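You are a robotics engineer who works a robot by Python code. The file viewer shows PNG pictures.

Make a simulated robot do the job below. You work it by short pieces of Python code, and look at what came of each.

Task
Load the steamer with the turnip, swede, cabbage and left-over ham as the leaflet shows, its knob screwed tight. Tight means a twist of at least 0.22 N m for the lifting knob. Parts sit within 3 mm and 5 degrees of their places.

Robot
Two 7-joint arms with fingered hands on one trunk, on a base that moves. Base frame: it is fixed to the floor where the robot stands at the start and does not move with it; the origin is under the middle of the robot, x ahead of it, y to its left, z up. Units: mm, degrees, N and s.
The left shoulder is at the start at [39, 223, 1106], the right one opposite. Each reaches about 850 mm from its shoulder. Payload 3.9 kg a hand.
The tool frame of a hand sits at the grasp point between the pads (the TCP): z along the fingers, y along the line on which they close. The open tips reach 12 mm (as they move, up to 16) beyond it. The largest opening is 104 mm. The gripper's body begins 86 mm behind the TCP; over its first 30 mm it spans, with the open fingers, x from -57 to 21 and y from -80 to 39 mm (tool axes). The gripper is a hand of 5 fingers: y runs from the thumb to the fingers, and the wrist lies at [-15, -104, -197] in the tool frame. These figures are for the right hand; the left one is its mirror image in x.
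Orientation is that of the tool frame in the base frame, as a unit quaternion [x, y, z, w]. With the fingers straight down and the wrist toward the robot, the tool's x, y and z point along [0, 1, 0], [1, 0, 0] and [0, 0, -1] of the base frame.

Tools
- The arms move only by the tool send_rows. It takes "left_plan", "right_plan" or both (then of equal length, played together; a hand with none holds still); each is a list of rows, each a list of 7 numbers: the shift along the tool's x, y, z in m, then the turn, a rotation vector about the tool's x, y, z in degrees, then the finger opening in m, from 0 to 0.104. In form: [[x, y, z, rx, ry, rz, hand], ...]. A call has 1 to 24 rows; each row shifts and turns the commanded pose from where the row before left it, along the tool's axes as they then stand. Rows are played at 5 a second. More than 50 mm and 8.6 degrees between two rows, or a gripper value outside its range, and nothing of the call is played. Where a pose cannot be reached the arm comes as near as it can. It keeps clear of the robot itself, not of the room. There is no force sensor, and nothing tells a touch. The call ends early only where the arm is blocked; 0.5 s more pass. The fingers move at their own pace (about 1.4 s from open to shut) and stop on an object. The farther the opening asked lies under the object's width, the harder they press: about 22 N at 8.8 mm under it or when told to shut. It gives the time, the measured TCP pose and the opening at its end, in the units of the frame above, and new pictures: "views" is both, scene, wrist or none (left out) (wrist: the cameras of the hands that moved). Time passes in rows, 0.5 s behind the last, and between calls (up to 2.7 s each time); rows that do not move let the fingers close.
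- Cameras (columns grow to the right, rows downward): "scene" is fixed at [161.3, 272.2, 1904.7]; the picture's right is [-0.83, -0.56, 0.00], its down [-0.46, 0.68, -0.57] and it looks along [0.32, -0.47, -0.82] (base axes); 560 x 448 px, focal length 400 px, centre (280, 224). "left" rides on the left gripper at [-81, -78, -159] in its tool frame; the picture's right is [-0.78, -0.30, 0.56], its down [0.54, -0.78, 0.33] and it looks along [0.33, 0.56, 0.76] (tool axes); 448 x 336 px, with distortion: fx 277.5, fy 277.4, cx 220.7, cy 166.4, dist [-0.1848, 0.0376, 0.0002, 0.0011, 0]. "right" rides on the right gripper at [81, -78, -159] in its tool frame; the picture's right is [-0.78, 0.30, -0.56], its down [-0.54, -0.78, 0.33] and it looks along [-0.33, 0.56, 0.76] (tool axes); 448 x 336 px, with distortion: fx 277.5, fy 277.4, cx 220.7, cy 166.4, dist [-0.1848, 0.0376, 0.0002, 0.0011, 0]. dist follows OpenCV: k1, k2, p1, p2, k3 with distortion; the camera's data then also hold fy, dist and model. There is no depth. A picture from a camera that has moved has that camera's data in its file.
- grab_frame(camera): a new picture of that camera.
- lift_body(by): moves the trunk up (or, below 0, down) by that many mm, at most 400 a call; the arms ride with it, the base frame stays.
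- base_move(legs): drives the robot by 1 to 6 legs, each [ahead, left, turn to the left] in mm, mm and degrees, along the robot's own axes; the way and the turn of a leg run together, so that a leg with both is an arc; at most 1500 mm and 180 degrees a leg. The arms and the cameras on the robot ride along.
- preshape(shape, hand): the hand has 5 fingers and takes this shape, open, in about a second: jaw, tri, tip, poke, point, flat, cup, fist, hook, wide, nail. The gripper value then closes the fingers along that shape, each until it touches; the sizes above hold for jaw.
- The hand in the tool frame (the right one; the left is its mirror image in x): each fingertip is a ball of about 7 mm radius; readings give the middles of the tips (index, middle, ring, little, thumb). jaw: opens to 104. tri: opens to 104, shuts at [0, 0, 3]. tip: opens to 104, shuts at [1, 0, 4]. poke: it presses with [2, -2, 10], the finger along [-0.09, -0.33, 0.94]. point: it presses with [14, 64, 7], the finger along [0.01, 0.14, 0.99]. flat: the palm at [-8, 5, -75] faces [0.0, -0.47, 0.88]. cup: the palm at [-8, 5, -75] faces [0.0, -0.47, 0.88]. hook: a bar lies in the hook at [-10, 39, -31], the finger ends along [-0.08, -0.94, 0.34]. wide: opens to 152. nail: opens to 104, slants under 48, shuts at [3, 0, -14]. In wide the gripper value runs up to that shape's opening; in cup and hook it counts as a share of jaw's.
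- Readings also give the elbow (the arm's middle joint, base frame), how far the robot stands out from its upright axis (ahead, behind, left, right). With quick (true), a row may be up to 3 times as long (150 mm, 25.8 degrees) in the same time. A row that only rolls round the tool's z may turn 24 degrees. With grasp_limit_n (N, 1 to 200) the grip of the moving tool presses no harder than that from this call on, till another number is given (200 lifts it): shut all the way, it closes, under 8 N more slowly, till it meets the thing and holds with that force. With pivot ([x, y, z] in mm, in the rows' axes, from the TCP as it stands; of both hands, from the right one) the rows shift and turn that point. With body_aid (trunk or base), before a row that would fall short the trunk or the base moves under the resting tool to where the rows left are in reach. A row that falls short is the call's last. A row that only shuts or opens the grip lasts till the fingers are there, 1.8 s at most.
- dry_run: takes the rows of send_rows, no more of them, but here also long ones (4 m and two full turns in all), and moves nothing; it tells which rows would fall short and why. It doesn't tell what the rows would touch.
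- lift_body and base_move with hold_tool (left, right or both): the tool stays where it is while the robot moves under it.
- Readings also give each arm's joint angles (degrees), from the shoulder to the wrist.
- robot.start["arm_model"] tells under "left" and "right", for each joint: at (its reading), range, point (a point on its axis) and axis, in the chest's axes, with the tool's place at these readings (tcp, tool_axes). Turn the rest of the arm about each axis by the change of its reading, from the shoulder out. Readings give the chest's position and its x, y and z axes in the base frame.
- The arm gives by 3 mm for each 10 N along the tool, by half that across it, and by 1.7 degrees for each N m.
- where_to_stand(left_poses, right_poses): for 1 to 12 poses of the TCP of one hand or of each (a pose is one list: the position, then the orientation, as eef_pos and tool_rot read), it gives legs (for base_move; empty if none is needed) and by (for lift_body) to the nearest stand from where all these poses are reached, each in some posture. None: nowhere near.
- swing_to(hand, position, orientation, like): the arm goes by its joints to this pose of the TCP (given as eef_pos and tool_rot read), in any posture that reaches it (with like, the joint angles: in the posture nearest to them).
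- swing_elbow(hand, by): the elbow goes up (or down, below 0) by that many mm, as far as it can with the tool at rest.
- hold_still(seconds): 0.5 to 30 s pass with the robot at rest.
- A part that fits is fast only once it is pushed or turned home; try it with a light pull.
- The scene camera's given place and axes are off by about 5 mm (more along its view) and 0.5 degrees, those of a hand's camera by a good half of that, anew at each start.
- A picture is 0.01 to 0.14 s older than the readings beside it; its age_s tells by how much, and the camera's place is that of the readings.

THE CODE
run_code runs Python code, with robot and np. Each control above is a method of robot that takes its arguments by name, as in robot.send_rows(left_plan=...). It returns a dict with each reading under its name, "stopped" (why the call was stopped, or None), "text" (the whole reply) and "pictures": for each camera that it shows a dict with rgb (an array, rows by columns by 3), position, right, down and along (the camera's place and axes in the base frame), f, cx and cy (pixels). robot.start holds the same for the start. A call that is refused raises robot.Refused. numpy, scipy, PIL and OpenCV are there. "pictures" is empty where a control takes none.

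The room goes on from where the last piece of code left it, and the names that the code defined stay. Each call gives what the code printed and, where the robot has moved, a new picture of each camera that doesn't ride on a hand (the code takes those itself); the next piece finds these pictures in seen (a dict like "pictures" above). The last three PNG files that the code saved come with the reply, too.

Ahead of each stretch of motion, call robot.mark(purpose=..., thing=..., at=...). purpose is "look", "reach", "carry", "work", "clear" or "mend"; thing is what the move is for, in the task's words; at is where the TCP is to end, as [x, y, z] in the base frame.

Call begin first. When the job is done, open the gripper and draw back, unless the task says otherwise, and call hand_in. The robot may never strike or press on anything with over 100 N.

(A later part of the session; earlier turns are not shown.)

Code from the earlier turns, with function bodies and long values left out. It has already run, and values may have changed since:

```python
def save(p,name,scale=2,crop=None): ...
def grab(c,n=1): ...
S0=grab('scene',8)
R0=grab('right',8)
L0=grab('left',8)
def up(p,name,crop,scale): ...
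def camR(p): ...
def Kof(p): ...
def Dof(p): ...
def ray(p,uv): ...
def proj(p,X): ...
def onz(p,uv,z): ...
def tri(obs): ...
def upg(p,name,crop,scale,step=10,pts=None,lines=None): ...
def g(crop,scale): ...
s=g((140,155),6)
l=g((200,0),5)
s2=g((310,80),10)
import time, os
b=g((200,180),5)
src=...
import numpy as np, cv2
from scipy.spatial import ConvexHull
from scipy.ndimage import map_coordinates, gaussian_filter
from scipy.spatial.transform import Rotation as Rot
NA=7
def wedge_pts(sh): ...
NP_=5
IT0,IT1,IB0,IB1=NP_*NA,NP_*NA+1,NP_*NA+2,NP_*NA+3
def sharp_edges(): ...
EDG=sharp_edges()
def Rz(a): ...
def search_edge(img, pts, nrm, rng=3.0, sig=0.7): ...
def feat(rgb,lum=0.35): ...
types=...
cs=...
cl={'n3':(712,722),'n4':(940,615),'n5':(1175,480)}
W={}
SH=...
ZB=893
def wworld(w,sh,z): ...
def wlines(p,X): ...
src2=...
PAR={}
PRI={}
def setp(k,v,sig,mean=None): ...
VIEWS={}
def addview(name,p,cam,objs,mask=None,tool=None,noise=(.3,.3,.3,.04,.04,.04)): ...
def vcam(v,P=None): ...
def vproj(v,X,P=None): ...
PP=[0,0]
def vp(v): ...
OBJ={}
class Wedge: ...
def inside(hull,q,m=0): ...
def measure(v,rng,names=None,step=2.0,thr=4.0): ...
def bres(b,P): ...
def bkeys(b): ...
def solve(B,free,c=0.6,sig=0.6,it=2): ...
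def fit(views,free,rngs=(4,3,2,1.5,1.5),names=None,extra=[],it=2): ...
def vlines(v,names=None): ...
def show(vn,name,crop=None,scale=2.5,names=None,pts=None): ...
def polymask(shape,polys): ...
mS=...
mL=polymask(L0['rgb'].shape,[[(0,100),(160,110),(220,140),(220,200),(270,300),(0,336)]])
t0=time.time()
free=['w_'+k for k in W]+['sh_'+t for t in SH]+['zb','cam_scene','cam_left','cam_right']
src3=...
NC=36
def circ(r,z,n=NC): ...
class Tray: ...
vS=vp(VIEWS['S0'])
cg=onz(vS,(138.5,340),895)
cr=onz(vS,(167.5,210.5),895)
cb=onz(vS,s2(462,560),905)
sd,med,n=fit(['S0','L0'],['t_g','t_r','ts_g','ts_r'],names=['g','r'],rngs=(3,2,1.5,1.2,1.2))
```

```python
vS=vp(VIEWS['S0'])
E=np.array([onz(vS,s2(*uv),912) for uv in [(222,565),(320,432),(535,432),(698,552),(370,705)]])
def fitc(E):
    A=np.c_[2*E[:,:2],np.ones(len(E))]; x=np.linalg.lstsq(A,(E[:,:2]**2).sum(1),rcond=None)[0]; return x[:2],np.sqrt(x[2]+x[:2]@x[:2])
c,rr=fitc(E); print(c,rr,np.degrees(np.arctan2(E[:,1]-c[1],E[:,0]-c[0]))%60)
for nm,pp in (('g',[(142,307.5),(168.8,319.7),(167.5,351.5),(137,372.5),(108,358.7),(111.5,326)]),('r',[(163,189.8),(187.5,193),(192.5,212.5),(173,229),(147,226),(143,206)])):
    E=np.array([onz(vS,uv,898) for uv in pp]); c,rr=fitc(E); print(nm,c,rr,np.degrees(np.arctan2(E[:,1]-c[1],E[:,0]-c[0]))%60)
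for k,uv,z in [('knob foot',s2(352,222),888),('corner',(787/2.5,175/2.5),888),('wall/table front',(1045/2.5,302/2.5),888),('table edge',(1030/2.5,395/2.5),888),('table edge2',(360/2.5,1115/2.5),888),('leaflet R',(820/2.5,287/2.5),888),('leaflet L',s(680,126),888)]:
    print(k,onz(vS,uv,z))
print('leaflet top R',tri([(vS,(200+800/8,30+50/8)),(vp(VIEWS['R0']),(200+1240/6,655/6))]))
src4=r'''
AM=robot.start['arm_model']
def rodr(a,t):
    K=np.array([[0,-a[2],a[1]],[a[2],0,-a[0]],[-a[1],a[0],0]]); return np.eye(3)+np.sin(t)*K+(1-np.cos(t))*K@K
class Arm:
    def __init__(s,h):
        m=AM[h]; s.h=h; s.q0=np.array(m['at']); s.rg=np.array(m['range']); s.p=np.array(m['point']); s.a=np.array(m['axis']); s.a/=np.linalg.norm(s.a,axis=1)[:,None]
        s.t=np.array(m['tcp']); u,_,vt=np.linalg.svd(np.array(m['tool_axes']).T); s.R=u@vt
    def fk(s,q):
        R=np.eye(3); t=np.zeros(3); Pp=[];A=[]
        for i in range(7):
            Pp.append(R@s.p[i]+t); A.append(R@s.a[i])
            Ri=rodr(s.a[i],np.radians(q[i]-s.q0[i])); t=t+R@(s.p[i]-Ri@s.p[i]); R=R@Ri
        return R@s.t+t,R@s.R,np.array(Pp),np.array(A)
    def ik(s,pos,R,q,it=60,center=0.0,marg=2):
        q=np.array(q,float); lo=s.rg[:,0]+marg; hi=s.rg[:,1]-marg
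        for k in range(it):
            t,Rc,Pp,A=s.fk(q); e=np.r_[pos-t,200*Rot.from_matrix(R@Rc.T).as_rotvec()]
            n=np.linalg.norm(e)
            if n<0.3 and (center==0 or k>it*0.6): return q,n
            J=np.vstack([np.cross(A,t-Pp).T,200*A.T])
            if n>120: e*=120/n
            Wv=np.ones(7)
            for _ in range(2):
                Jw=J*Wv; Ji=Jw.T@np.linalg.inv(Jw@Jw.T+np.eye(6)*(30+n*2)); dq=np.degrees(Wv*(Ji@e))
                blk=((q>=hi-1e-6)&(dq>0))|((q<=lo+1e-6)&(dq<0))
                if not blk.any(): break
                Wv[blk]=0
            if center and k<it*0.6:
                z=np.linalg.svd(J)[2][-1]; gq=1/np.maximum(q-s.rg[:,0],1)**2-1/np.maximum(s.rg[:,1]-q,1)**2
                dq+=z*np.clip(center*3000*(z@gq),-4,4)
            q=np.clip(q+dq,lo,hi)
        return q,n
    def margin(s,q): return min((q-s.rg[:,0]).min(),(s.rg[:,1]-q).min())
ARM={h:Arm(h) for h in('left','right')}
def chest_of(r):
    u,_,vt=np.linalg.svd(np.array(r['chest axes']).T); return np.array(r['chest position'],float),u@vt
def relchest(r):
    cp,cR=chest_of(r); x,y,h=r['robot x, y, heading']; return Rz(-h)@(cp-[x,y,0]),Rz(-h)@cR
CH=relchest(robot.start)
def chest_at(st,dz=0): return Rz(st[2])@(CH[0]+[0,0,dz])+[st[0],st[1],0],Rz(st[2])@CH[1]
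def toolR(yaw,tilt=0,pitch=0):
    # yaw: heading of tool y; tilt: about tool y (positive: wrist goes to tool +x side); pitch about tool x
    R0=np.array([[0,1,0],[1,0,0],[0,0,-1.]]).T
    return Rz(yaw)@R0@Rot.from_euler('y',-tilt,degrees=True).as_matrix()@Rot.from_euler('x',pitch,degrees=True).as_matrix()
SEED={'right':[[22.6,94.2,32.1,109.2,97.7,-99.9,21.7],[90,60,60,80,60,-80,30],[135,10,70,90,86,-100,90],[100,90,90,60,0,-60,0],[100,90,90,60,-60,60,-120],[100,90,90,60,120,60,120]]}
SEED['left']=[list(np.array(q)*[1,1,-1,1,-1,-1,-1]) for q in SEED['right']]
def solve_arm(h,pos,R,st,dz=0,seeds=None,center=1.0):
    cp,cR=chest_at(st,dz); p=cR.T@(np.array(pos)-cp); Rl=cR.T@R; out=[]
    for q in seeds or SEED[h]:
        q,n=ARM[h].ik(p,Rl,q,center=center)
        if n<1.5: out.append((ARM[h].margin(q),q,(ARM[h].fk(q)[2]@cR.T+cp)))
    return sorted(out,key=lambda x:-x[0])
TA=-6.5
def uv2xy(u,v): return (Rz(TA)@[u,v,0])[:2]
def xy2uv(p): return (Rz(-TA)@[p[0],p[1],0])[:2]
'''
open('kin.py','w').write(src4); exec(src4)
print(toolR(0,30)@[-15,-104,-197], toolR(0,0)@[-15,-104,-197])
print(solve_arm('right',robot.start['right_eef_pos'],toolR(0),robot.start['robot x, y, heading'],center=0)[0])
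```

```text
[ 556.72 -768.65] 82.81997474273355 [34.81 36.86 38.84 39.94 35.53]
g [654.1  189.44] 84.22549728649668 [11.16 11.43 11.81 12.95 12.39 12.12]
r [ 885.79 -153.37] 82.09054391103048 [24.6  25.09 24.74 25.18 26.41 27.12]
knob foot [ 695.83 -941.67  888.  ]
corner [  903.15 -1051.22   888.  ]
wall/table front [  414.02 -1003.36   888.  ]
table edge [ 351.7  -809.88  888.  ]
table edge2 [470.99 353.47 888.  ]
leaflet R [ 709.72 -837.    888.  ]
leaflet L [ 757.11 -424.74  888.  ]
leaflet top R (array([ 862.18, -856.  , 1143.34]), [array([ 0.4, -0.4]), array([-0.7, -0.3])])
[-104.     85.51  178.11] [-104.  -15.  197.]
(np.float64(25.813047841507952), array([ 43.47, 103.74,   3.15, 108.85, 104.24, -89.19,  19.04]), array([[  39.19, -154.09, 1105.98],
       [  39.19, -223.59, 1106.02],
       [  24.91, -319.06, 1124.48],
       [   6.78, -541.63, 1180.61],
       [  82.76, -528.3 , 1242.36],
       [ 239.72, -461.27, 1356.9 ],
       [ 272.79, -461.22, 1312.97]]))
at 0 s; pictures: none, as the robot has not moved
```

```python
SC=np.array([558,-772.])
def stand(u,v,h): return [*uv2xy(u,v),h+TA]
def gpose(c,phi,pol,tau,z):
    R=toolR(phi+90,-tau) if pol=='A' else toolR(phi-90,tau)
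    return np.r_[c+50*np.array([np.cos(np.radians(phi)),np.sin(np.radians(phi))]),z],R
t0=time.time()
for st,dz in [((115,-250,0),0),((115,-400,0),0),((115,-400,0),120),((115,-450,-25),0),((115,-450,-25),120)]:
    print('stand',st,dz)
    for h,pol,tau in (('right','A',15),('right','B',30),('left','B',15),('left','A',30)):
        row=[]
        for phi in (7,67,127,187,247,307):
            o=solve_arm(h,*gpose(SC,phi,pol,tau,940),stand(*st),dz)
            row.append('%3d:%3.0f/%5.0f'%(phi,o[0][0],xy2uv(o[0][2][3])[1]) if o else '%3d:   -     '%phi)
        print(' ',h[0],pol,' '.join(row))
print(time.time()-t0)
```

```text
stand (115, -250, 0) 0
  r A   7:   -       67:   -      127:  6/ -391 187: 31/ -768 247: 49/ -792 307: 21/ -715
  r B   7: 17/ -453  67: 19/ -740 127: 29/ -798 187: 28/ -789 247:   -      307:   -     
  l B   7:   -       67:   -      127:   -      187:   -      247:   -      307:   -     
  l A   7:   -       67:   -      127:   -      187:   -      247:   -      307:   -     
stand (115, -400, 0) 0
  r A   7:   -       67:   -      127:   -      187: 17/ -880 247: 32/ -922 307: 33/ -882
  r B   7:  8/ -673  67: 21/ -792 127: 17/ -908 187: 42/ -930 247:  2/ -838 307:   -     
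  l B   7:   -       67:  9/ -278 127:   -      187:   -      247:   -      307:   -     
  l A   7:   -       67:   -      127: 10/ -270 187:   -      247:   -      307:   -     
stand (115, -400, 0) 120
  r A   7:   -       67:  5/ -591 127:   -      187: 17/ -884 247: 35/ -914 307: 40/ -866
  r B   7:  8/ -550  67: 16/ -599 127: 21/ -877 187: 46/ -914 247:  5/ -697 307:   -     
  l B   7:   -       67:  8/ -283 127:   -      187:   -      247:   -      307:   -     
  l A   7:   -       67:   -      127:  9/ -279 187:   -      247:   -      307:   -     
stand (115, -450, -25) 0
  r A   7:   -       67:   -      127:  2/ -675 187: 24/ -854 247: 38/ -919 307: 29/ -828
  r B   7:   -       67: 18/ -762 127: 38/ -892 187: 42/ -930 247:   -      307:   -     
  l B   7: 43/ -319  67: 44/ -261 127: 22/ -410 187:   -      247:   -      307:   -     
  l A   7:   -       67:  6/ -419 127: 50/ -235 187: 34/ -346 247:  6/ -502 307:   -     
stand (115, -450, -25) 120
  r A   7:   -       67:   -      127:   -      187:  9/ -677 247: 41/ -867 307: 24/ -807
  r B   7:   -       67: 17/ -757 127: 41/ -855 187: 43/ -904 247:   -      307:   -     
  l B   7: 42/ -322  67: 47/ -261 127: 23/ -422 187:   -      247:   -      307:   -     
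  l A   7:   -       67:   -      127: 53/ -239 187: 38/ -337 247:  4/ -506 307:   -     
46.455904483795166
at 0 s; pictures: none, as the robot has not moved
```

```python
src5=r'''
def brodr(a,t):
    K=np.array([[0,-a[2],a[1]],[a[2],0,-a[0]],[-a[1],a[0],0]]); return np.eye(3)+np.sin(t)[...,None,None]*K+(1-np.cos(t))[...,None,None]*(K@K)
def mv(R,v): return np.einsum('...ij,...j->...i',R,v)
def sub1(a,u,v):
    up=u-(u@a)[...,None]*a; vp_=v-(v@a)[...,None]*a
    return np.arctan2(np.cross(up,vp_)@a,(up*vp_).sum(-1))
def dec3(a1,a2,a3,R):
    # R = rot(a1,t1) rot(a2,t2) rot(a3,t3), two solutions
    v=mv(R,a3); c=a1@a2; al=(c*(a2@a3)-v@a1)/(c*c-1); be=(c*(v@a1)-a2@a3)/(c*c-1); n=np.cross(a1,a2)
    g2=(1-al**2-be**2-2*al*be*c)/(n@n); out=[]
    for sg in(1,-1):
        z=al[...,None]*a1+be[...,None]*a2+(sg*np.sqrt(np.maximum(g2,0)))[...,None]*n
        t2=sub1(a2,np.broadcast_to(a3,z.shape),z); t1=sub1(a1,z,v)
        M=np.swapaxes(brodr(a1,t1)@brodr(a2,t2),-1,-2)@R; p=np.cross(a3,a2); p/=np.linalg.norm(p)
        t3=sub1(a3,np.broadcast_to(p,z.shape),mv(M,p)); out.append(np.stack([t1,t2,t3],-1))
    return out
SW=np.radians(np.arange(0,360,5.))
def aik(h,pos,R,st,dz=0,chest=None):
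    # all postures: returns joints (n,7), elbows (n,3) in base frame, wrist, reach
    A=ARM[h]; cp,cR=chest or chest_at(st,dz); p=cR.T@(np.array(pos)-cp); Rl=cR.T@R
    S=A.p[1]; W0=A.p[5]; Rt=Rl@A.R.T; Wd=p+Rt@(W0-A.t); D=np.linalg.norm(Wd-S)
    if not hasattr(A,'tab'):
        t=np.radians(np.arange(8,150,0.5)-A.q0[3]); w=mv(brodr(A.a[3],t),W0-A.p[3])+A.p[3]; d=np.linalg.norm(w-S,axis=1); k=d.argmax(); A.tab=(d[k:][::-1],t[k:][::-1])
    if D>A.tab[0][-1] or D<A.tab[0][0]: return np.zeros((0,7)),np.zeros((0,3)),cR@Wd+cp,D
    t4=np.interp(D,*A.tab); R4=rodr(A.a[3],t4); w=R4@(W0-A.p[3])+A.p[3]-S; w/=np.linalg.norm(w); n=(Wd-S)/D
    ax=np.cross(w,n); Ra=rodr(ax/np.linalg.norm(ax),np.arctan2(np.linalg.norm(ax),w@n)); R3=brodr(n,SW)@Ra
    El=mv(R3,A.p[3]-S)+S; Rw=np.swapaxes(R3@R4,-1,-2)@Rt; Q=[];E=[]
    for a in dec3(*A.a[:3],R3):
        for b in dec3(*A.a[4:],Rw):
            Q.append(np.degrees(np.c_[a,np.full(len(SW),t4),b])+A.q0); E.append(El)
    Q=np.vstack(Q); E=np.vstack(E); mid=A.rg.mean(1); Q=(Q-mid+180)%360-180+mid
    ok=((Q>A.rg[:,0])&(Q<A.rg[:,1])).all(1)
    return Q[ok],E[ok]@cR.T+cp,cR@Wd+cp,D
def best(h,pos,R,st,dz=0,chest=None,ret=False):
    Q,E,Wd,D=aik(h,pos,R,st,dz,chest); A=ARM[h]
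    if not len(Q): return (-1,None,None) if ret else -1
    m=np.minimum(Q-A.rg[:,0],A.rg[:,1]-Q).min(1)
    ev=E@Rz(-TA).T; m=np.minimum(m,(ev[:,1]+880)/2); m=np.minimum(m,np.where(ev[:,0]>330,(E[:,2]-1050)/2,99))
    k=m.argmax()
    return (m[k],Q[k],E[k]) if ret else m[k]
'''
open('aik.py','w').write(src5); exec(src5)
print(best('right',robot.start['right_eef_pos'],toolR(0),robot.start['robot x, y, heading'],ret=True))
def ppose(k,pol,tau): 
    w=PAR['w_'+k]; c=w[:2]-52*np.array([np.cos(np.radians(w[2])),np.sin(np.radians(w[2]))]); return gpose(c,w[2],pol,tau,928)
t0=time.time()
def report(st,dz,h='right',tA=10,tB=30):
    S_=stand(*st); print('stand',st,dz)
    for pol,tau in (('A',tA),('B',tB)):
        print('  place',pol,' '.join('%3d:%3.0f'%(phi,best(h,*gpose(SC,phi,pol,tau,960),S_,dz)) for phi in (7,67,127,187,247,307)))
        print('  pick ',pol,' '.join('%s:%3.0f'%(k,best(h,*ppose(k,pol,tau),S_,dz)) for k in types))
for st in [(115,-250,0),(115,-320,20),(115,-320,45),(115,-200,20),(115,-400,45),(115,-150,45)]:
    for dz in (0,120): report(st,dz)
print(time.time()-t0)
```

```text
(np.float64(33.77591535600038), array([ 43.21, 113.22,  -4.17, 108.86, 111.11, -79.45,  15.93]), array([ -22.67, -525.3 , 1219.62]))
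stand (115, -250, 0) 0
  place A   7: -1  67: -1 127: 10 187: 31 247: 43 307: 35
  pick  A f1: -1 m1: -1 n1: -1 f2: -1 m2: -1 n2: -1 f3: 21 m3: 24 n3: 23 f4: -1 m4: -1 n4: 12 f5: 45 m5: 31 n5: 13 f6: -1 m6:  9 n6: 19
  place B   7: 16  67: 28 127: 30 187: 36 247: -1 307: -1
  pick  B f1: -1 m1: -1 n1: -1 f2: -1 m2: -1 n2: -1 f3: -1 m3: -1 n3: 23 f4:  7 m4: 16 n4: 13 f5: -1 m5: 27 n5: 31 f6: 31 m6: 26 n6: 21
stand (115, -250, 0) 120
  place A   7: -1  67: -1 127: 15 187: 30 247: 52 307: 36
  pick  A f1: -1 m1: -1 n1: -1 f2: -1 m2: -1 n2: -1 f3: 20 m3: 24 n3: 23 f4: -1 m4: -1 n4: 13 f5: 47 m5: 34 n5: 17 f6: -1 m6: 15 n6: 26
  place B   7: 19  67: 33 127: 32 187: 44 247: -1 307: -1
  pick  B f1: -1 m1: -1 n1: -1 f2: -1 m2: -1 n2: -1 f3: -1 m3: -1 n3: 22 f4:  5 m4: 16 n4: 11 f5: -1 m5: 32 n5: 36 f6: 32 m6: 25 n6: 20
stand (115, -320, 20) 0
  place A   7: 16  67: 14 127: 17 187: 16 247: 31 307: 35
  pick  A f1: -1 m1: -1 n1: -1 f2: -1 m2: -1 n2: -1 f3: 37 m3: 36 n3: 29 f4: -1 m4:  6 n4: 22 f5: 39 m5: 21 n5:  5 f6:  2 m6: 16 n6: 24
  place B   7: 20  67: 24 127: 12 187: 27 247:  4 307: -1
  pick  B f1: -1 m1: -1 n1:  2 f2: -1 m2: -1 n2: -1 f3: -1 m3: 29 n3: 40 f4: 20 m4: 23 n4: 17 f5: 21 m5: 38 n5: 39 f6: 23 m6: 19 n6: 15
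stand (115, -320, 20) 120
  place A   7: 21  67: 20 127: 22 187: 17 247: 32 307: 39
  pick  A f1: -1 m1: -1 n1: -1 f2: -1 m2: -1 n2: -1 f3: 36 m3: 36 n3: 28 f4: -1 m4: 11 n4: 27 f5: 42 m5: 25 n5: 10 f6:  9 m6: 22 n6: 31
  place B   7: 20  67: 26 127: 14 187: 32 247: 10 307:  7
  pick  B f1: -1 m1: -1 n1: -1 f2: -1 m2: -1 n2: -1 f3: -1 m3: 28 n3: 40 f4: 20 m4: 22 n4: 16 f5: 26 m5: 43 n5: 43 f6: 26 m6: 19 n6: 16
stand (115, -320, 45) 0
  place A   7: 18  67: 26 127: 27 187: 10 247: 32 307: 20
  pick  A f1: 40 m1: 34 n1: 27 f2: -1 m2:  3 n2: 24 f3: 39 m3: 25 n3: 16 f4: 11 m4: 18 n4: 28 f5: 18 m5:  1 n5: -1 f6: 17 m6: 25 n6: 24
  place B   7: 38  67: 12 127: 11 187: 15 247:  4 307: 16
  pick  B f1: -1 m1: 40 n1: 45 f2: 21 m2: 16 n2: 14 f3: 25 m3: 40 n3: 39 f4: 16 m4: 15 n4: 18 f5: 27 m5: 38 n5: 23 f6: 22 m6:  7 n6: -1
stand (115, -320, 45) 120
  place A   7: 29  67: 31 127: 28 187: 11 247: 33 307: 31
  pick  A f1: 40 m1: 35 n1: 28 f2: -1 m2: -1 n2: 30 f3: 42 m3: 29 n3: 20 f4: 19 m4: 26 n4: 34 f5: 21 m5:  6 n5: -1 f6: 21 m6: 23 n6: 27
  place B   7: 39  67: 14 127: 13 187: 28 247: 15 307: 24
  pick  B f1: -1 m1: 38 n1: 48 f2: 25 m2: 19 n2: 16 f3: 31 m3: 47 n3: 43 f4: 20 m4: 17 n4: 17 f5: 35 m5: 42 n5: 27 f6: 16 m6: 12 n6:  2
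stand (115, -200, 20) 0
  place A   7: -1  67: 10 127: 26 187: 29 247: 40 307: 33
  pick  A f1: 26 m1: 25 n1: 20 f2: -1 m2: -1 n2: 20 f3: 45 m3: 28 n3: 14 f4: -1 m4: 14 n4: 24 f5: 29 m5: 10 n5: -1 f6:  8 m6: 12 n6: 20
  place B   7: 30  67: 30 127: 29 187: 32 247: -1 307: -1
  pick  B f1: -1 m1: 22 n1: 33 f2: 17 m2: 14 n2: 10 f3:  6 m3: 32 n3: 42 f4: 23 m4: 22 n4: 20 f5: 17 m5: 29 n5: 31 f6: 23 m6: 14 n6: -1
stand (115, -200, 20) 120
  place A   7: -1  67: 17 127: 29 187: 30 247: 41 307: 36
  pick  A f1: 24 m1: 25 n1: 20 f2: -1 m2: -1 n2: 21 f3: 48 m3: 31 n3: 18 f4: -1 m4: 20 n4: 28 f5: 33 m5: 14 n5: -1 f6: 15 m6: 20 n6: 24
  place B   7: 31  67: 32 127: 31 187: 41 247: -1 307: -1
  pick  B f1: -1 m1: 17 n1: 32 f2: 16 m2: 15 n2: 10 f3: -1 m3: 36 n3: 47 f4: 24 m4: 21 n4: 18 f5: 24 m5: 37 n5: 37 f6: 28 m6: 18 n6:  5
stand (115, -400, 45) 0
  place A   7: 26  67: 27 127: 24 187:  2 247: 18 307: 23
  pick  A f1: 20 m1: 22 n1: 17 f2: -1 m2: -1 n2: -1 f3: 38 m3: 32 n3: 29 f4:  0 m4: 16 n4: 27 f5: 26 m5: 12 n5: -1 f6: 12 m6: 20 n6: 27
  place B   7: 33  67:  9 127: -1 187: 15 247: 16 307: 19
  pick  B f1: -1 m1: -1 n1: 33 f2: -1 m2: 10 n2:  5 f3: 17 m3: 39 n3: 42 f4: 16 m4: 17 n4: 18 f5: 30 m5: 39 n5: 29 f6: 16 m6: 11 n6:  9
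stand (115, -400, 45) 120
  place A   7: 38  67: 31 127: 25 187:  3 247: 19 307: 33
  pick  A f1: 12 m1: 20 n1: 16 f2: -1 m2: -1 n2: -1 f3: 43 m3: 34 n3: 28 f4: -1 m4: 23 n4: 34 f5: 29 m5: 15 n5:  3 f6: 20 m6: 27 n6: 34
  place B   7: 33  67: 11 127:  2 187: 25 247: 27 307: 26
  pick  B f1: -1 m1: -1 n1: 30 f2: -1 m2: -1 n2:  5 f3: -1 m3: 45 n3: 54 f4: 20 m4: 19 n4: 18 f5: 38 m5: 48 n5: 34 f6: 18 m6: 15 n6: 12
stand (115, -150, 45) 0
  place A   7: -1  67: 15 127: 47 187: 38 247: 24 307: -1
  pick  A f1: 34 m1: 27 n1: 19 f2:  8 m2: 20 n2: 29 f3: 18 m3:  1 n3: -1 f4: 18 m4: 23 n4: 24 f5: 13 m5: -1 n5: -1 f6: 26 m6: 32 n6: 21
  place B   7: 37  67: 32 127: 21 187: 11 247: -1 307: -1
  pick  B f1: 30 m1: 39 n1: 36 f2: 18 m2: 15 n2: 15 f3: 22 m3: 37 n3: 21 f4: 21 m4:  4 n4: -1 f5: 25 m5: 31 n5: 22 f6: 13 m6: -1 n6: -1
stand (115, -150, 45) 120
  place A   7: -1  67: 25 127: 46 187: 39 247: 34 307: -1
  pick  A f1: 39 m1: 30 n1: 23 f2: 16 m2: 27 n2: 35 f3: 22 m3:  6 n3: -1 f4: 21 m4: 21 n4: 27 f5: 17 m5: -1 n5: -1 f6: 28 m6: 36 n6: 24
  place B   7: 48  67: 34 127: 33 187: 18 247: -1 307: -1
  pick  B f1: 35 m1: 50 n1: 41 f2: 21 m2: 17 n2: 16 f3: 29 m3: 41 n3: 26 f4: 17 m4:  9 n4: -1 f5: 33 m5: 43 n5: 27 f6: 18 m6:  2 n6: -1
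3.2353827953338623
at 0 s; pictures: none, as the robot has not moved
```

```python
from scipy.optimize import linear_sum_assignment
def score(st,dz,tA=10,tB=30,verbose=False):
    S_=stand(*st); phis=(7,67,127,187,247,307); res=[]
    for tier,z in ((('tur','swe'),950),(('cab',),1010),(('ham',),1055)):
        pl={(pol,phi):best('right',*gpose(SC,phi,pol,tau,z),S_,dz) for pol,tau in (('A',tA),('B',tB)) for phi in phis}
        ks=[k for k in types if types[k] in tier]
        pk={(pol,k):best('right',*ppose(k,pol,tau),S_,dz) for pol,tau in (('A',tA),('B',tB)) for k in ks}
        bb=None
        for par in ((0,1) if len(tier)==2 else (0,)):
            M=np.array([[max(min(pk[p,k],pl[p,phi]) for p in 'AB') if len(tier)==1 or (j+par)%2==(types[k]=='tur') else -50 for j,phi in enumerate(phis)] for k in ks])
            C=np.exp(-M/6); i,j=linear_sum_assignment(C); 
            if bb is None or C[i,j].sum()<bb[0]: bb=(C[i,j].sum(),[(ks[a],phis[b],round(M[a,b])) for a,b in zip(i,j)])
        res.append(bb)
    if verbose:
        for b in res: print(b)
    return sum(b[0] for b in res)
out=[]
for v in (-360,-320,-280,-240):
    for hd in (25,32,39,46,53):
        out.append([score((120,v,hd),dz) for dz in (40,100,160)]); print(v,hd,np.array(out[-1]))
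```

```text
-360 25 [7.39 7.32 7.28]
-360 32 [5.33 5.31 5.61]
-360 39 [1.99 1.86 2.42]
-360 46 [0.76 0.47 0.43]
-360 53 [0.74 0.36 0.22]
-320 25 [5.05 5.36 5.61]
-320 32 [1.67 1.89 2.44]
-320 39 [0.65 0.46 0.36]
-320 46 [0.65 0.39 0.22]
-320 53 [0.65 0.44 0.28]
-280 25 [1.31 1.98 2.54]
-280 32 [0.56 0.44 0.38]
-280 39 [0.56 0.42 0.24]
-280 46 [0.6  0.36 0.22]
-280 53 [0.69 0.48 0.32]
-240 25 [0.47 0.43 0.44]
-240 32 [0.38 0.33 0.22]
-240 39 [0.42 0.31 0.2 ]
-240 46 [0.46 0.29 0.23]
-240 53 [0.63 0.51 0.31]
at 0 s; pictures: none, as the robot has not moved
```

```python
robot.mark(purpose='reach',thing='swede and turnip',at=[344,-446,1300])
r=robot.lift_body(by=140); 
r=robot.preshape(shape='tip',hand='right'); print(r['text']); LAST=r
print(relchest(r),CH)
S1=grab('scene',4); R1=grab('right',4); L1=grab('left',4)
save(R1,'r.png',2); save(L1,'l.png',2); upg(S1,'s.png',(320,50,520,200),5)
```

```text
time: 3.2
left_eef_pos: [364.0, -56.6, 1357.2]
left_tool_rot: [0.707, 0.707, 0.0, 0.0]
left_opening: 103.6
left_shape: jaw
left_fingertips: [[-6.1, 58.2, 3.2], [10.7, 59.6, 4.3], [27.8, 58.9, -0.4], [42.2, 57.2, -18.9], [-0.2, -58.6, 1.6]]
left_joint angles: [127.5, 7.6, -73.5, 90.5, -89.5, 106.4, -96.9]
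left_elbow: [268.9, 245.4, 1452.8]
right_eef_pos: [343.2, -443.5, 1299.0]
right_tool_rot: [0.708, 0.707, 0.003, 0.0]
right_opening: 103.2
right_shape: tip
right_fingertips: [[0.8, 58.2, 2.6], [-8.4, -4.1, -45.6], [-24.8, -6.9, -53.4], [-37.2, -8.9, -56.2], [0.0, -58.5, 1.8]]
right_joint angles: [22.4, 103.0, 15.8, 106.7, 102.2, -86.8, 19.8]
right_elbow: [-0.0, -538.9, 1334.7]
trunk travel left (down, up): [-365.0, 26.0]
robot x, y, heading: [-5.4, 0.1, 0.2]
stands out: [441.0, 324.0, 308.0, 613.0]
chest position: [-28.3, -2.9, 1249.2]
chest axes: [[1.0, 0.0, -0.0035], [0.0, 1.0, 0.0023], [0.0035, -0.0023, 1.0]]
(array([ -22.91,   -2.92, 1249.2 ]), array([[ 1.,  0.,  0.],
       [-0.,  1., -0.],
       [-0.,  0.,  1.]])) (array([   5.09,   -3.22, 1109.4 ]), array([[ 0.99,  0.  ,  0.1 ],
       [-0.  ,  1.  , -0.  ],
       [-0.1 ,  0.  ,  0.99]]))
at 3 s; pictures: scene, r.png, l.png, s.png
```

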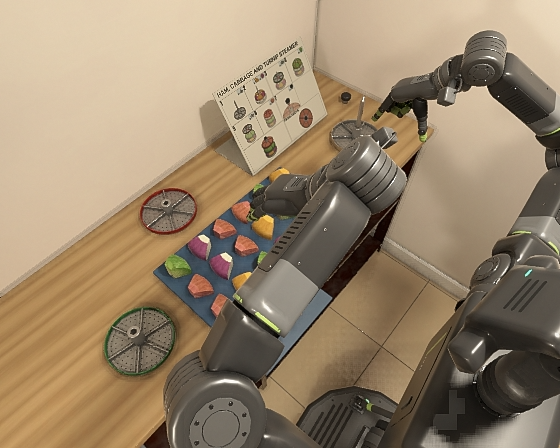

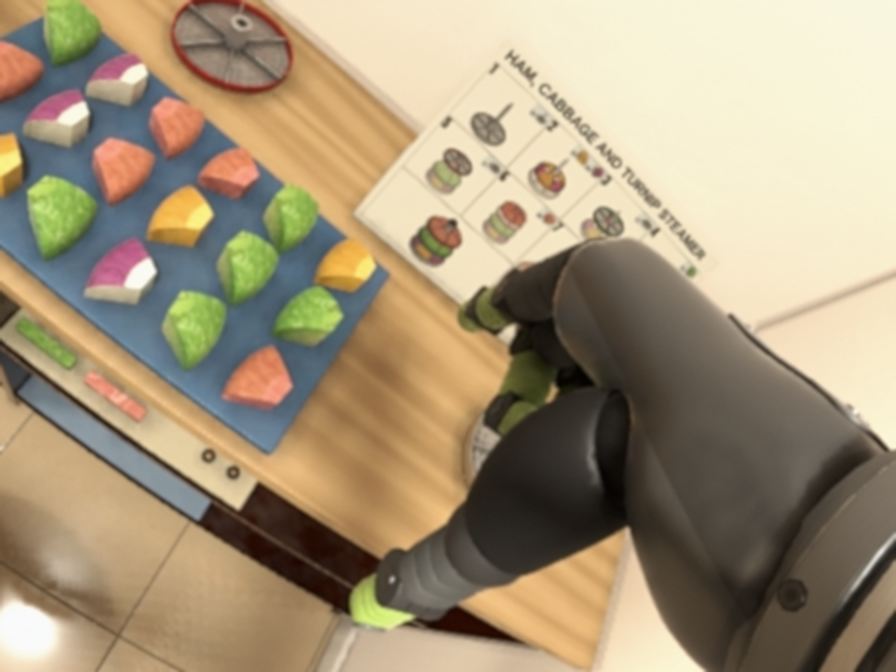

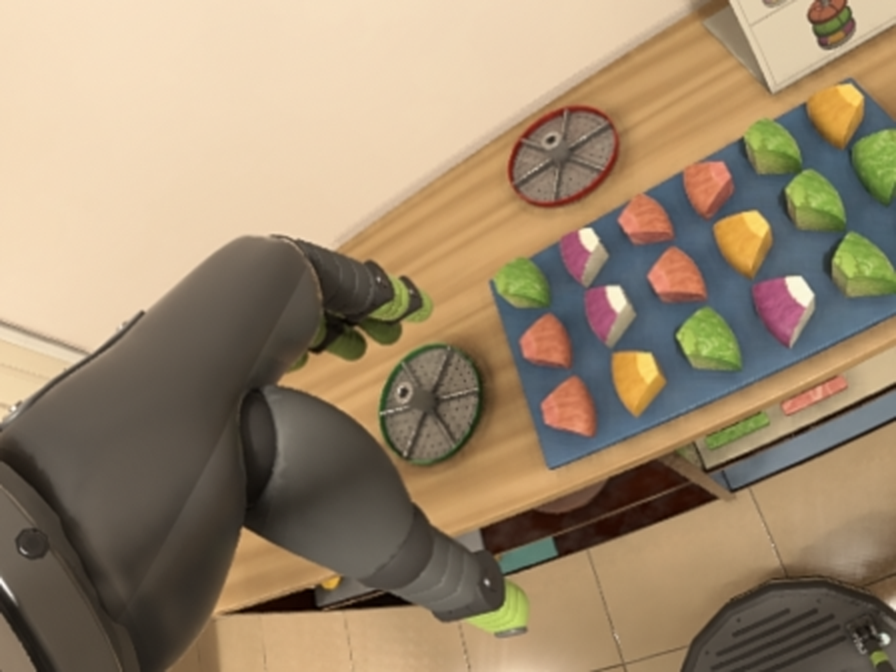

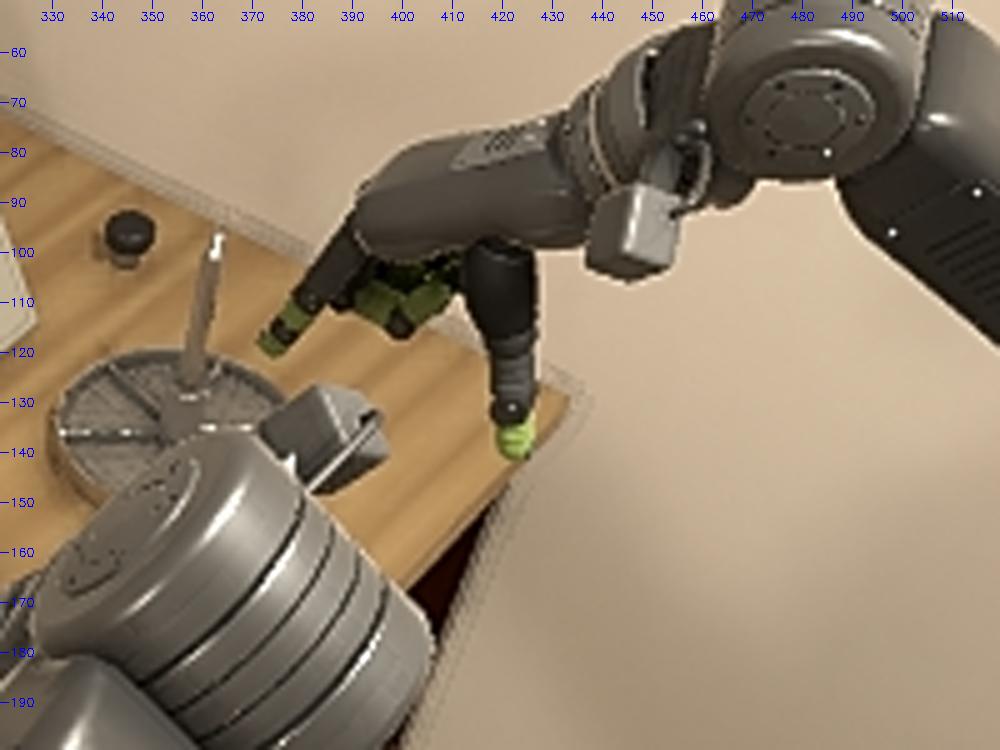

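```python
CH=relchest(LAST)
mL1=mL.copy()
addview('L1',L1,'left',list(W)+['r','g'],polymask(L0['rgb'].shape,[[(0,100),(160,110),(218,140),(218,165),(185,180),(170,200),(270,300),(0,336)]])); addview('R1',R1,'right',list(W)+['r'])
PAR['ts_g'][:5]=PAR['ts_r'][:5]; PAR['t_g'][3]=887
free=['w_'+k for k in W]+['sh_'+t for t in SH]+['zb','cam_scene','cam_left','cam_right','t_g','t_r','ts_g','ts_r','v_L0','v_L1','v_R0','v_R1']
fit(['L1','R1'],['v_L1','v_R1','cam_left','cam_right'][:2],rngs=(3,))
sd,med,n=fit(['S0','L0','R0','L1','R1'],free,rngs=(3,2,1.5,1.5))
print(med,n)
for k in free[-15:]: print(k,PAR[k],sd[k])
V=lambda n:vp(VIEWS[n])
for nm,o in {'blue shelf board L':[(V('L0'),b(812,312)),(V('R0'),(26/5,935/5))],'beige L':[(V('L0'),b(733,245)),(V('L1'),(700/2,472/2))],'blue R':[(V('R0'),(268/2.5,643/2.5)),(V('R1'),(203/2,520/2))],'beige R':[(V('R0'),(330/2.5,625/2.5)),(V('R1'),(240/2,508/2))]}.items():
    X,e=tri(o); print(nm,X,xy2uv(X),e)
for v in (-320,-290,-260,-230):
    print(v,np.array([score((140,v,hd),0) for hd in (32,39,46,53)]))
```

```text
0.13803484643428485 5935
sh_swe [28.25  3.44 81.73 38.58 46.24 17.02  4.68  3.49 30.37] [1.74 0.91 1.66 0.38 1.68 0.61 0.8  0.62 0.35]
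sh_cab [26.08  2.43 79.55 50.67 45.16 20.78  7.19  5.18 29.96] [1.35 0.69 1.31 0.32 1.49 0.47 0.52 0.55 0.27]
sh_ham [26.49  2.83 80.38 30.65 42.76 15.69  3.61  2.68 30.37] [1.51 0.79 1.45 0.33 2.47 0.47 0.63 0.56 0.29]
zb [896.89] [1.92]
cam_scene [-2.15  1.84 -3.52  0.22 -0.34 -0.68] [2.88 2.69 3.07 0.11 0.14 0.17]
cam_left [ 0.52 -0.26 -1.17  0.1   0.03  0.12] [1.93 1.9  1.83 0.13 0.1  0.16]
cam_right [ 3.03 -1.96 -5.68 -0.25 -0.08 -0.04] [1.98 1.97 1.89 0.13 0.11 0.16]
t_g [657.15 193.46  -0.12 883.65] [2.64 2.67 1.63 2.12]
t_r [ 891.63 -153.41    2.31  883.74] [2.65 2.91 1.58 2.03]
ts_g [88.66 11.01  3.04 -0.86 14.27 62.6   6.96 18.  ] [0.39 1.17 0.51 0.84 0.76 1.53 0.79 3.  ]
ts_r [88.37 11.64  4.23  1.81  7.3  44.82  6.77 18.  ] [0.36 0.71 0.49 0.54 0.67 0.69 0.73 3.  ]
v_L0 [ 0.09  0.1  -0.17 -0.02  0.02 -0.  ] [0.27 0.27 0.27 0.03 0.03 0.03]
v_L1 [-0.09 -0.1   0.16  0.02 -0.02  0.  ] [0.27 0.27 0.27 0.03 0.03 0.03]
v_R0 [ 0.3  -0.4  -0.11  0.05  0.03  0.06] [0.27 0.27 0.27 0.03 0.03 0.03]
v_R1 [-0.27  0.38  0.05 -0.05 -0.03 -0.06] [0.27 0.27 0.27 0.03 0.03 0.03]
blue shelf board L [472.88 -64.02  95.64] [477.08 -10.08] [array([-0.1, -0.2]), array([-0.1,  0.1])]
beige L [471.63 -60.24 495.21] [475.41  -6.46] [array([-1.7,  0.9]), array([ 1.5, -0.8])]
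blue R [ 450.19 -587.04  -53.42] [ 513.75 -532.31] [array([0.1, 0.2]), array([-0.1, -0.2])]
beige R [ 426.63 -552.91  496.78] [ 486.48 -501.06] [array([-0., -0.]), array([0., 0.])]
-320 [4.73 1.52 0.26 0.27]
-290 [1.67 0.29 0.25 0.37]
-260 [0.35 0.26 0.26 0.37]
-230 [0.26 0.23 0.27 0.35]
at 3 s; pictures: none, as the robot has not moved
```

```python
score((150,-265,41),0,verbose=True)
def leg_to(st,cur):
    d=Rz(-cur[2])[:2,:2]@(np.array(st[:2])-cur[:2]); th=np.radians(st[2]-cur[2])
    Vm=np.array([[np.sin(th),-(1-np.cos(th))],[1-np.cos(th),np.sin(th)]])/th if abs(th)>1e-6 else np.eye(2)
    w=np.linalg.solve(Vm,d); return [float(w[0]),float(w[1]),float(st[2]-cur[2])]
ST=stand(150,-265,41); leg=leg_to(ST,LAST['robot x, y, heading']); print(ST,leg)
robot.mark(purpose='reach',thing='swede and turnip',at=[float(x) for x in Rz(ST[2])@[348,-444,1299]+[ST[0],ST[1],0]])
r=robot.base_move(legs=[leg]); print(r['text']); LAST=r
S2=grab('scene',4); R2=grab('right',4); L2=grab('left',4)
save(R2,'r.png',2); save(L2,'l.png',2)
```

```text
(np.float64(0.0912960581056244), [('f2', 187, 24), ('m2', 307, 20), ('n2', 247, 34), ('m4', 7, 27), ('n4', 67, 33), ('f6', 127, 24)])
(np.float64(0.08903533034025746), [('f1', 247, 36), ('n3', 187, 26), ('f5', 67, 21), ('m5', 7, 39), ('n5', 307, 22), ('m6', 127, 24)])
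(np.float64(0.07844127179266851), [('m1', 67, 30), ('n1', 127, 27), ('f3', 247, 36), ('m3', 7, 39), ('f4', 187, 19), ('n6', 307, 25)])
[np.float64(119.03692670299283), np.float64(-280.27702381948166), 34.5] [35.69513937769422, -309.32657243324866, 34.3]
time: 6.1
left_eef_pos: [460.3, -128.4, 1357.9]
left_tool_rot: [0.467, 0.884, 0.0, -0.001]
left_opening: 103.6
left_shape: jaw
left_fingertips: [[-6.1, 58.2, 3.2], [10.7, 59.6, 4.3], [27.8, 58.9, -0.4], [42.2, 57.2, -18.9], [-0.2, -58.6, 1.6]]
left_joint angles: [127.5, 7.5, -73.5, 90.4, -89.5, 106.4, -96.9]
left_elbow: [208.4, 68.1, 1453.7]
right_eef_pos: [661.1, -460.9, 1298.0]
right_tool_rot: [0.467, 0.884, 0.003, -0.001]
right_opening: 104.1
right_shape: tip
right_fingertips: [[0.1, 58.0, 2.3], [-9.0, -4.0, -46.2], [-24.9, -7.6, -54.8], [-36.5, -8.0, -62.5], [-0.4, -59.3, 1.9]]
right_joint angles: [22.5, 103.0, 15.8, 106.6, 102.2, -86.9, 19.7]
right_elbow: [429.7, -733.8, 1330.6]
trunk travel left (down, up): [-364.0, 27.0]
robot x, y, heading: [122.5, -286.8, 34.0]
stands out: [441.0, 323.0, 306.0, 615.0]
chest position: [104.1, -305.1, 1249.7]
chest axes: [[0.8259, 0.5638, -0.0038], [-0.5638, 0.8259, 0.0033], [0.005, -0.0006, 1.0]]
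at 6 s; pictures: scene, r.png, l.png
```

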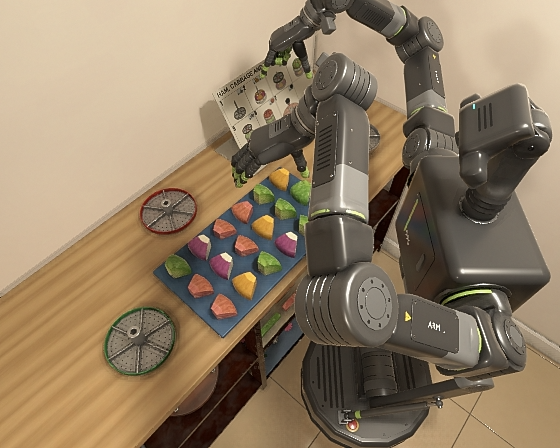

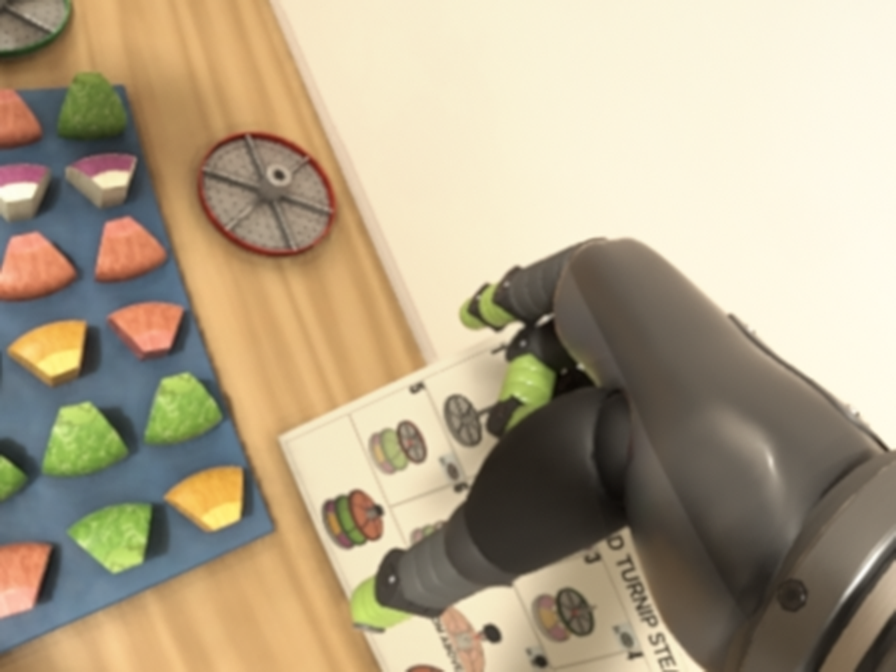

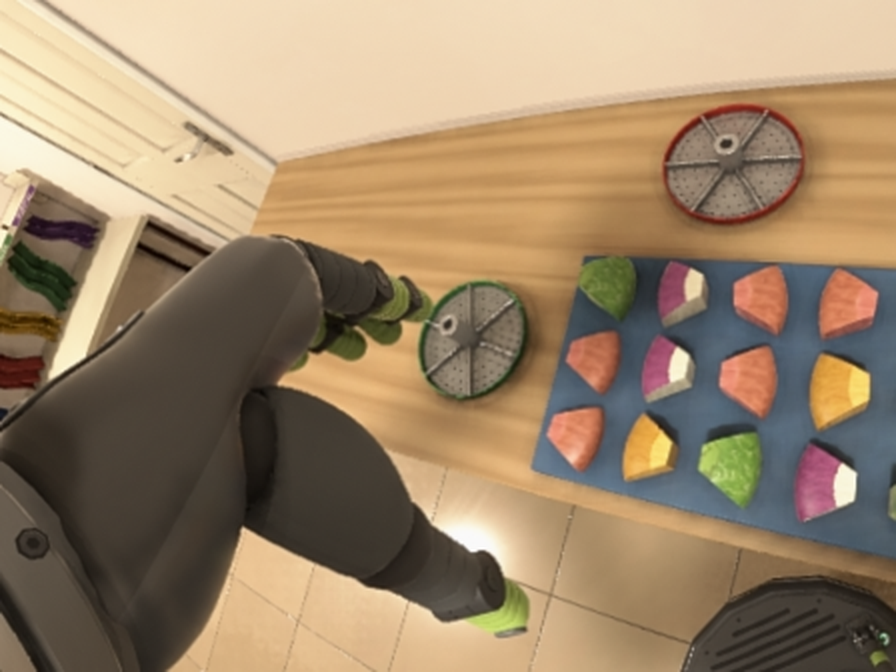

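```python
RD={'0':robot.start,'2':LAST}
rd1={'left_eef_pos':[364.0,-56.6,1357.2],'left_tool_rot':[0.707,0.707,0,0],'right_eef_pos':[343.2,-443.5,1299.0],'right_tool_rot':[0.708,0.707,0.003,0]}
for h,ps in (('left',(L0,L1,L2)),('right',(R0,R1,R2))):
    for rd,p in zip((robot.start,rd1,LAST),ps):
        R=Rot.from_quat(rd[h+'_tool_rot']).as_matrix()
        print(h,R.T@(p['position']-np.array(rd[h+'_eef_pos'])), np.round(camR(p)@R,4).ravel().tolist())
mL1=VIEWS['L1']['mask']
mR=polymask(R0['rgb'].shape,[[(222,150),(250,128),(310,112),(448,200),(448,336),(170,336),(170,285),(225,245),(245,195),(222,170)]])
addview('L2',L2,'left',list(W)+['r','g'],mL1); addview('R2',R2,'right',list(W)+['r','g'],mR)
mS2=polymask(S0['rgb'].shape,[[(228,155),(228,192),(252,192),(290,160),(298,175),(305,185),(303,260),(290,300),(400,400),(400,100),(260,100)]])
addview('S2',S2,'scene',list(W)+['r','g'],mS2)
for k in ('ts_g','ts_r'): PAR[k][4]=15.5; PRI[k][0][4]=15.5; PRI[k][1][4]=1
ALLV=['S0','L0','R0','L1','R1','L2','R2','S2']
for v in ALLV:
    if v[0]!='S': PRI['v_'+v]=(np.zeros(6),np.array([.7,.7,.7,.1,.1,.1]))
for v in ('L2','R2'):
    PRI['v_'+v]=(np.zeros(6),np.array([.7,.7,.7,.1,.1,.1])*20); print(fit([v],['v_'+v],rngs=(5,4,3,2))[1:],PAR['v_'+v]); PRI['v_'+v]=(np.zeros(6),np.array([.7,.7,.7,.1,.1,.1]))
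free=['w_'+k for k in W]+['sh_'+t for t in SH]+['zb','cam_scene','cam_left','cam_right','t_g','t_r','ts_g','ts_r']+['v_'+v for v in ALLV if v[0]!='S']
sd,med,n=fit(ALLV,free,rngs=(2,1.5,1.5))
print(med,n)
for k in free[17:]: print(k,PAR[k],sd[k])
show('R2','r.png',(0,0,200,336),3.5)
```

```text
left [ -80.7  -79.5 -159.3] [-0.7756, -0.2973, 0.5568, 0.5359, -0.7762, 0.3321, 0.3335, 0.556, 0.7614]
left [ -81.7  -78.4 -160.1] [-0.7764, -0.297, 0.5558, 0.535, -0.7768, 0.3322, 0.3331, 0.5553, 0.762]
left [ -80.63  -79.57 -159.27] [-0.7766, -0.2957, 0.5562, 0.5346, -0.7765, 0.3335, 0.3333, 0.5564, 0.7612]
right [  83.22  -80.88 -157.  ] [-0.7761, 0.2985, -0.5555, -0.5351, -0.7777, 0.3298, -0.3336, 0.5532, 0.7633]
right [  80.96  -79.34 -158.8 ] [-0.7754, 0.2971, -0.5572, -0.536, -0.7762, 0.3319, -0.3339, 0.556, 0.7611]
right [  81.55  -79.26 -159.08] [-0.777, 0.298, -0.5544, -0.5349, -0.777, 0.332, -0.3318, 0.5545, 0.7632]
(np.float64(0.15263266743776538), 1127) [ 0.4   0.21  0.86  0.02 -0.02  0.04]
(np.float64(0.1950138911096225), 1028) [-2.65  2.01  0.85  0.19  0.08  0.05]
0.13972958349937123 9297
w_n6 [ 481.96 -431.06   77.26] [1.75 2.16 0.43]
sh_tur [28.61  3.38 82.13 38.68 47.33 18.02  5.1   4.49 29.64] [1.55 0.78 1.49 0.32 1.5  0.37 0.67 0.56 0.26]
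sh_swe [27.97  3.37 81.51 38.53 46.15 16.69  5.23  3.88 30.13] [1.55 0.8  1.49 0.33 1.5  0.5  0.71 0.57 0.26]
sh_cab [26.02  2.48 79.3  50.33 44.96 21.26  6.75  4.94 30.04] [1.19 0.61 1.16 0.29 1.36 0.41 0.48 0.51 0.2 ]
sh_ham [26.54  2.83 80.25 30.65 43.59 15.98  3.58  2.7  30.21] [1.3  0.67 1.26 0.28 2.31 0.38 0.56 0.52 0.21]
zb [898.21] [2.01]
cam_scene [-1.64  2.4  -0.82  0.3  -0.41 -0.69] [2.07 1.89 3.01 0.07 0.12 0.15]
cam_left [ 0.11 -0.5   0.25  0.16  0.08  0.06] [1.38 1.37 1.74 0.12 0.1  0.15]
cam_right [ 1.54 -2.62 -5.17 -0.17  0.06 -0.05] [1.8  1.6  1.74 0.12 0.1  0.15]
t_g [657.68 192.03  -0.09 885.05] [1.52 1.58 1.13 2.08]
t_r [ 891.72 -153.65    2.84  885.65] [1.86 1.79 1.05 2.07]
ts_g [88.61 10.19  3.44 -1.42 15.52 64.19  7.38 18.  ] [0.35 0.82 0.38 0.62 0.28 0.73 0.38 3.  ]
ts_r [88.53 10.8   4.73  1.83 16.04 44.46  6.88 18.  ] [0.34 0.55 0.33 0.42 0.26 0.49 0.42 3.  ]
v_L0 [ 0.03 -0.14 -0.55 -0.02  0.   -0.02] [0.55 0.55 0.5  0.07 0.07 0.06]
v_R0 [ 0.9  -0.6  -0.49  0.05  0.04  0.11] [0.56 0.55 0.52 0.07 0.07 0.06]
v_L1 [-0.23  0.11  0.31  0.05 -0.01 -0.01] [0.56 0.55 0.49 0.06 0.07 0.06]
v_R1 [-0.15  0.16 -0.17 -0.07 -0.01 -0.07] [0.55 0.55 0.52 0.07 0.07 0.06]
v_L2 [ 0.21  0.    0.25 -0.02  0.02  0.04] [0.59 0.61 0.52 0.07 0.07 0.06]
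v_R2 [-0.67  0.29  0.38  0.01 -0.03 -0.05] [0.59 0.61 0.54 0.07 0.07 0.07]
at 6 s; pictures: r.png
```

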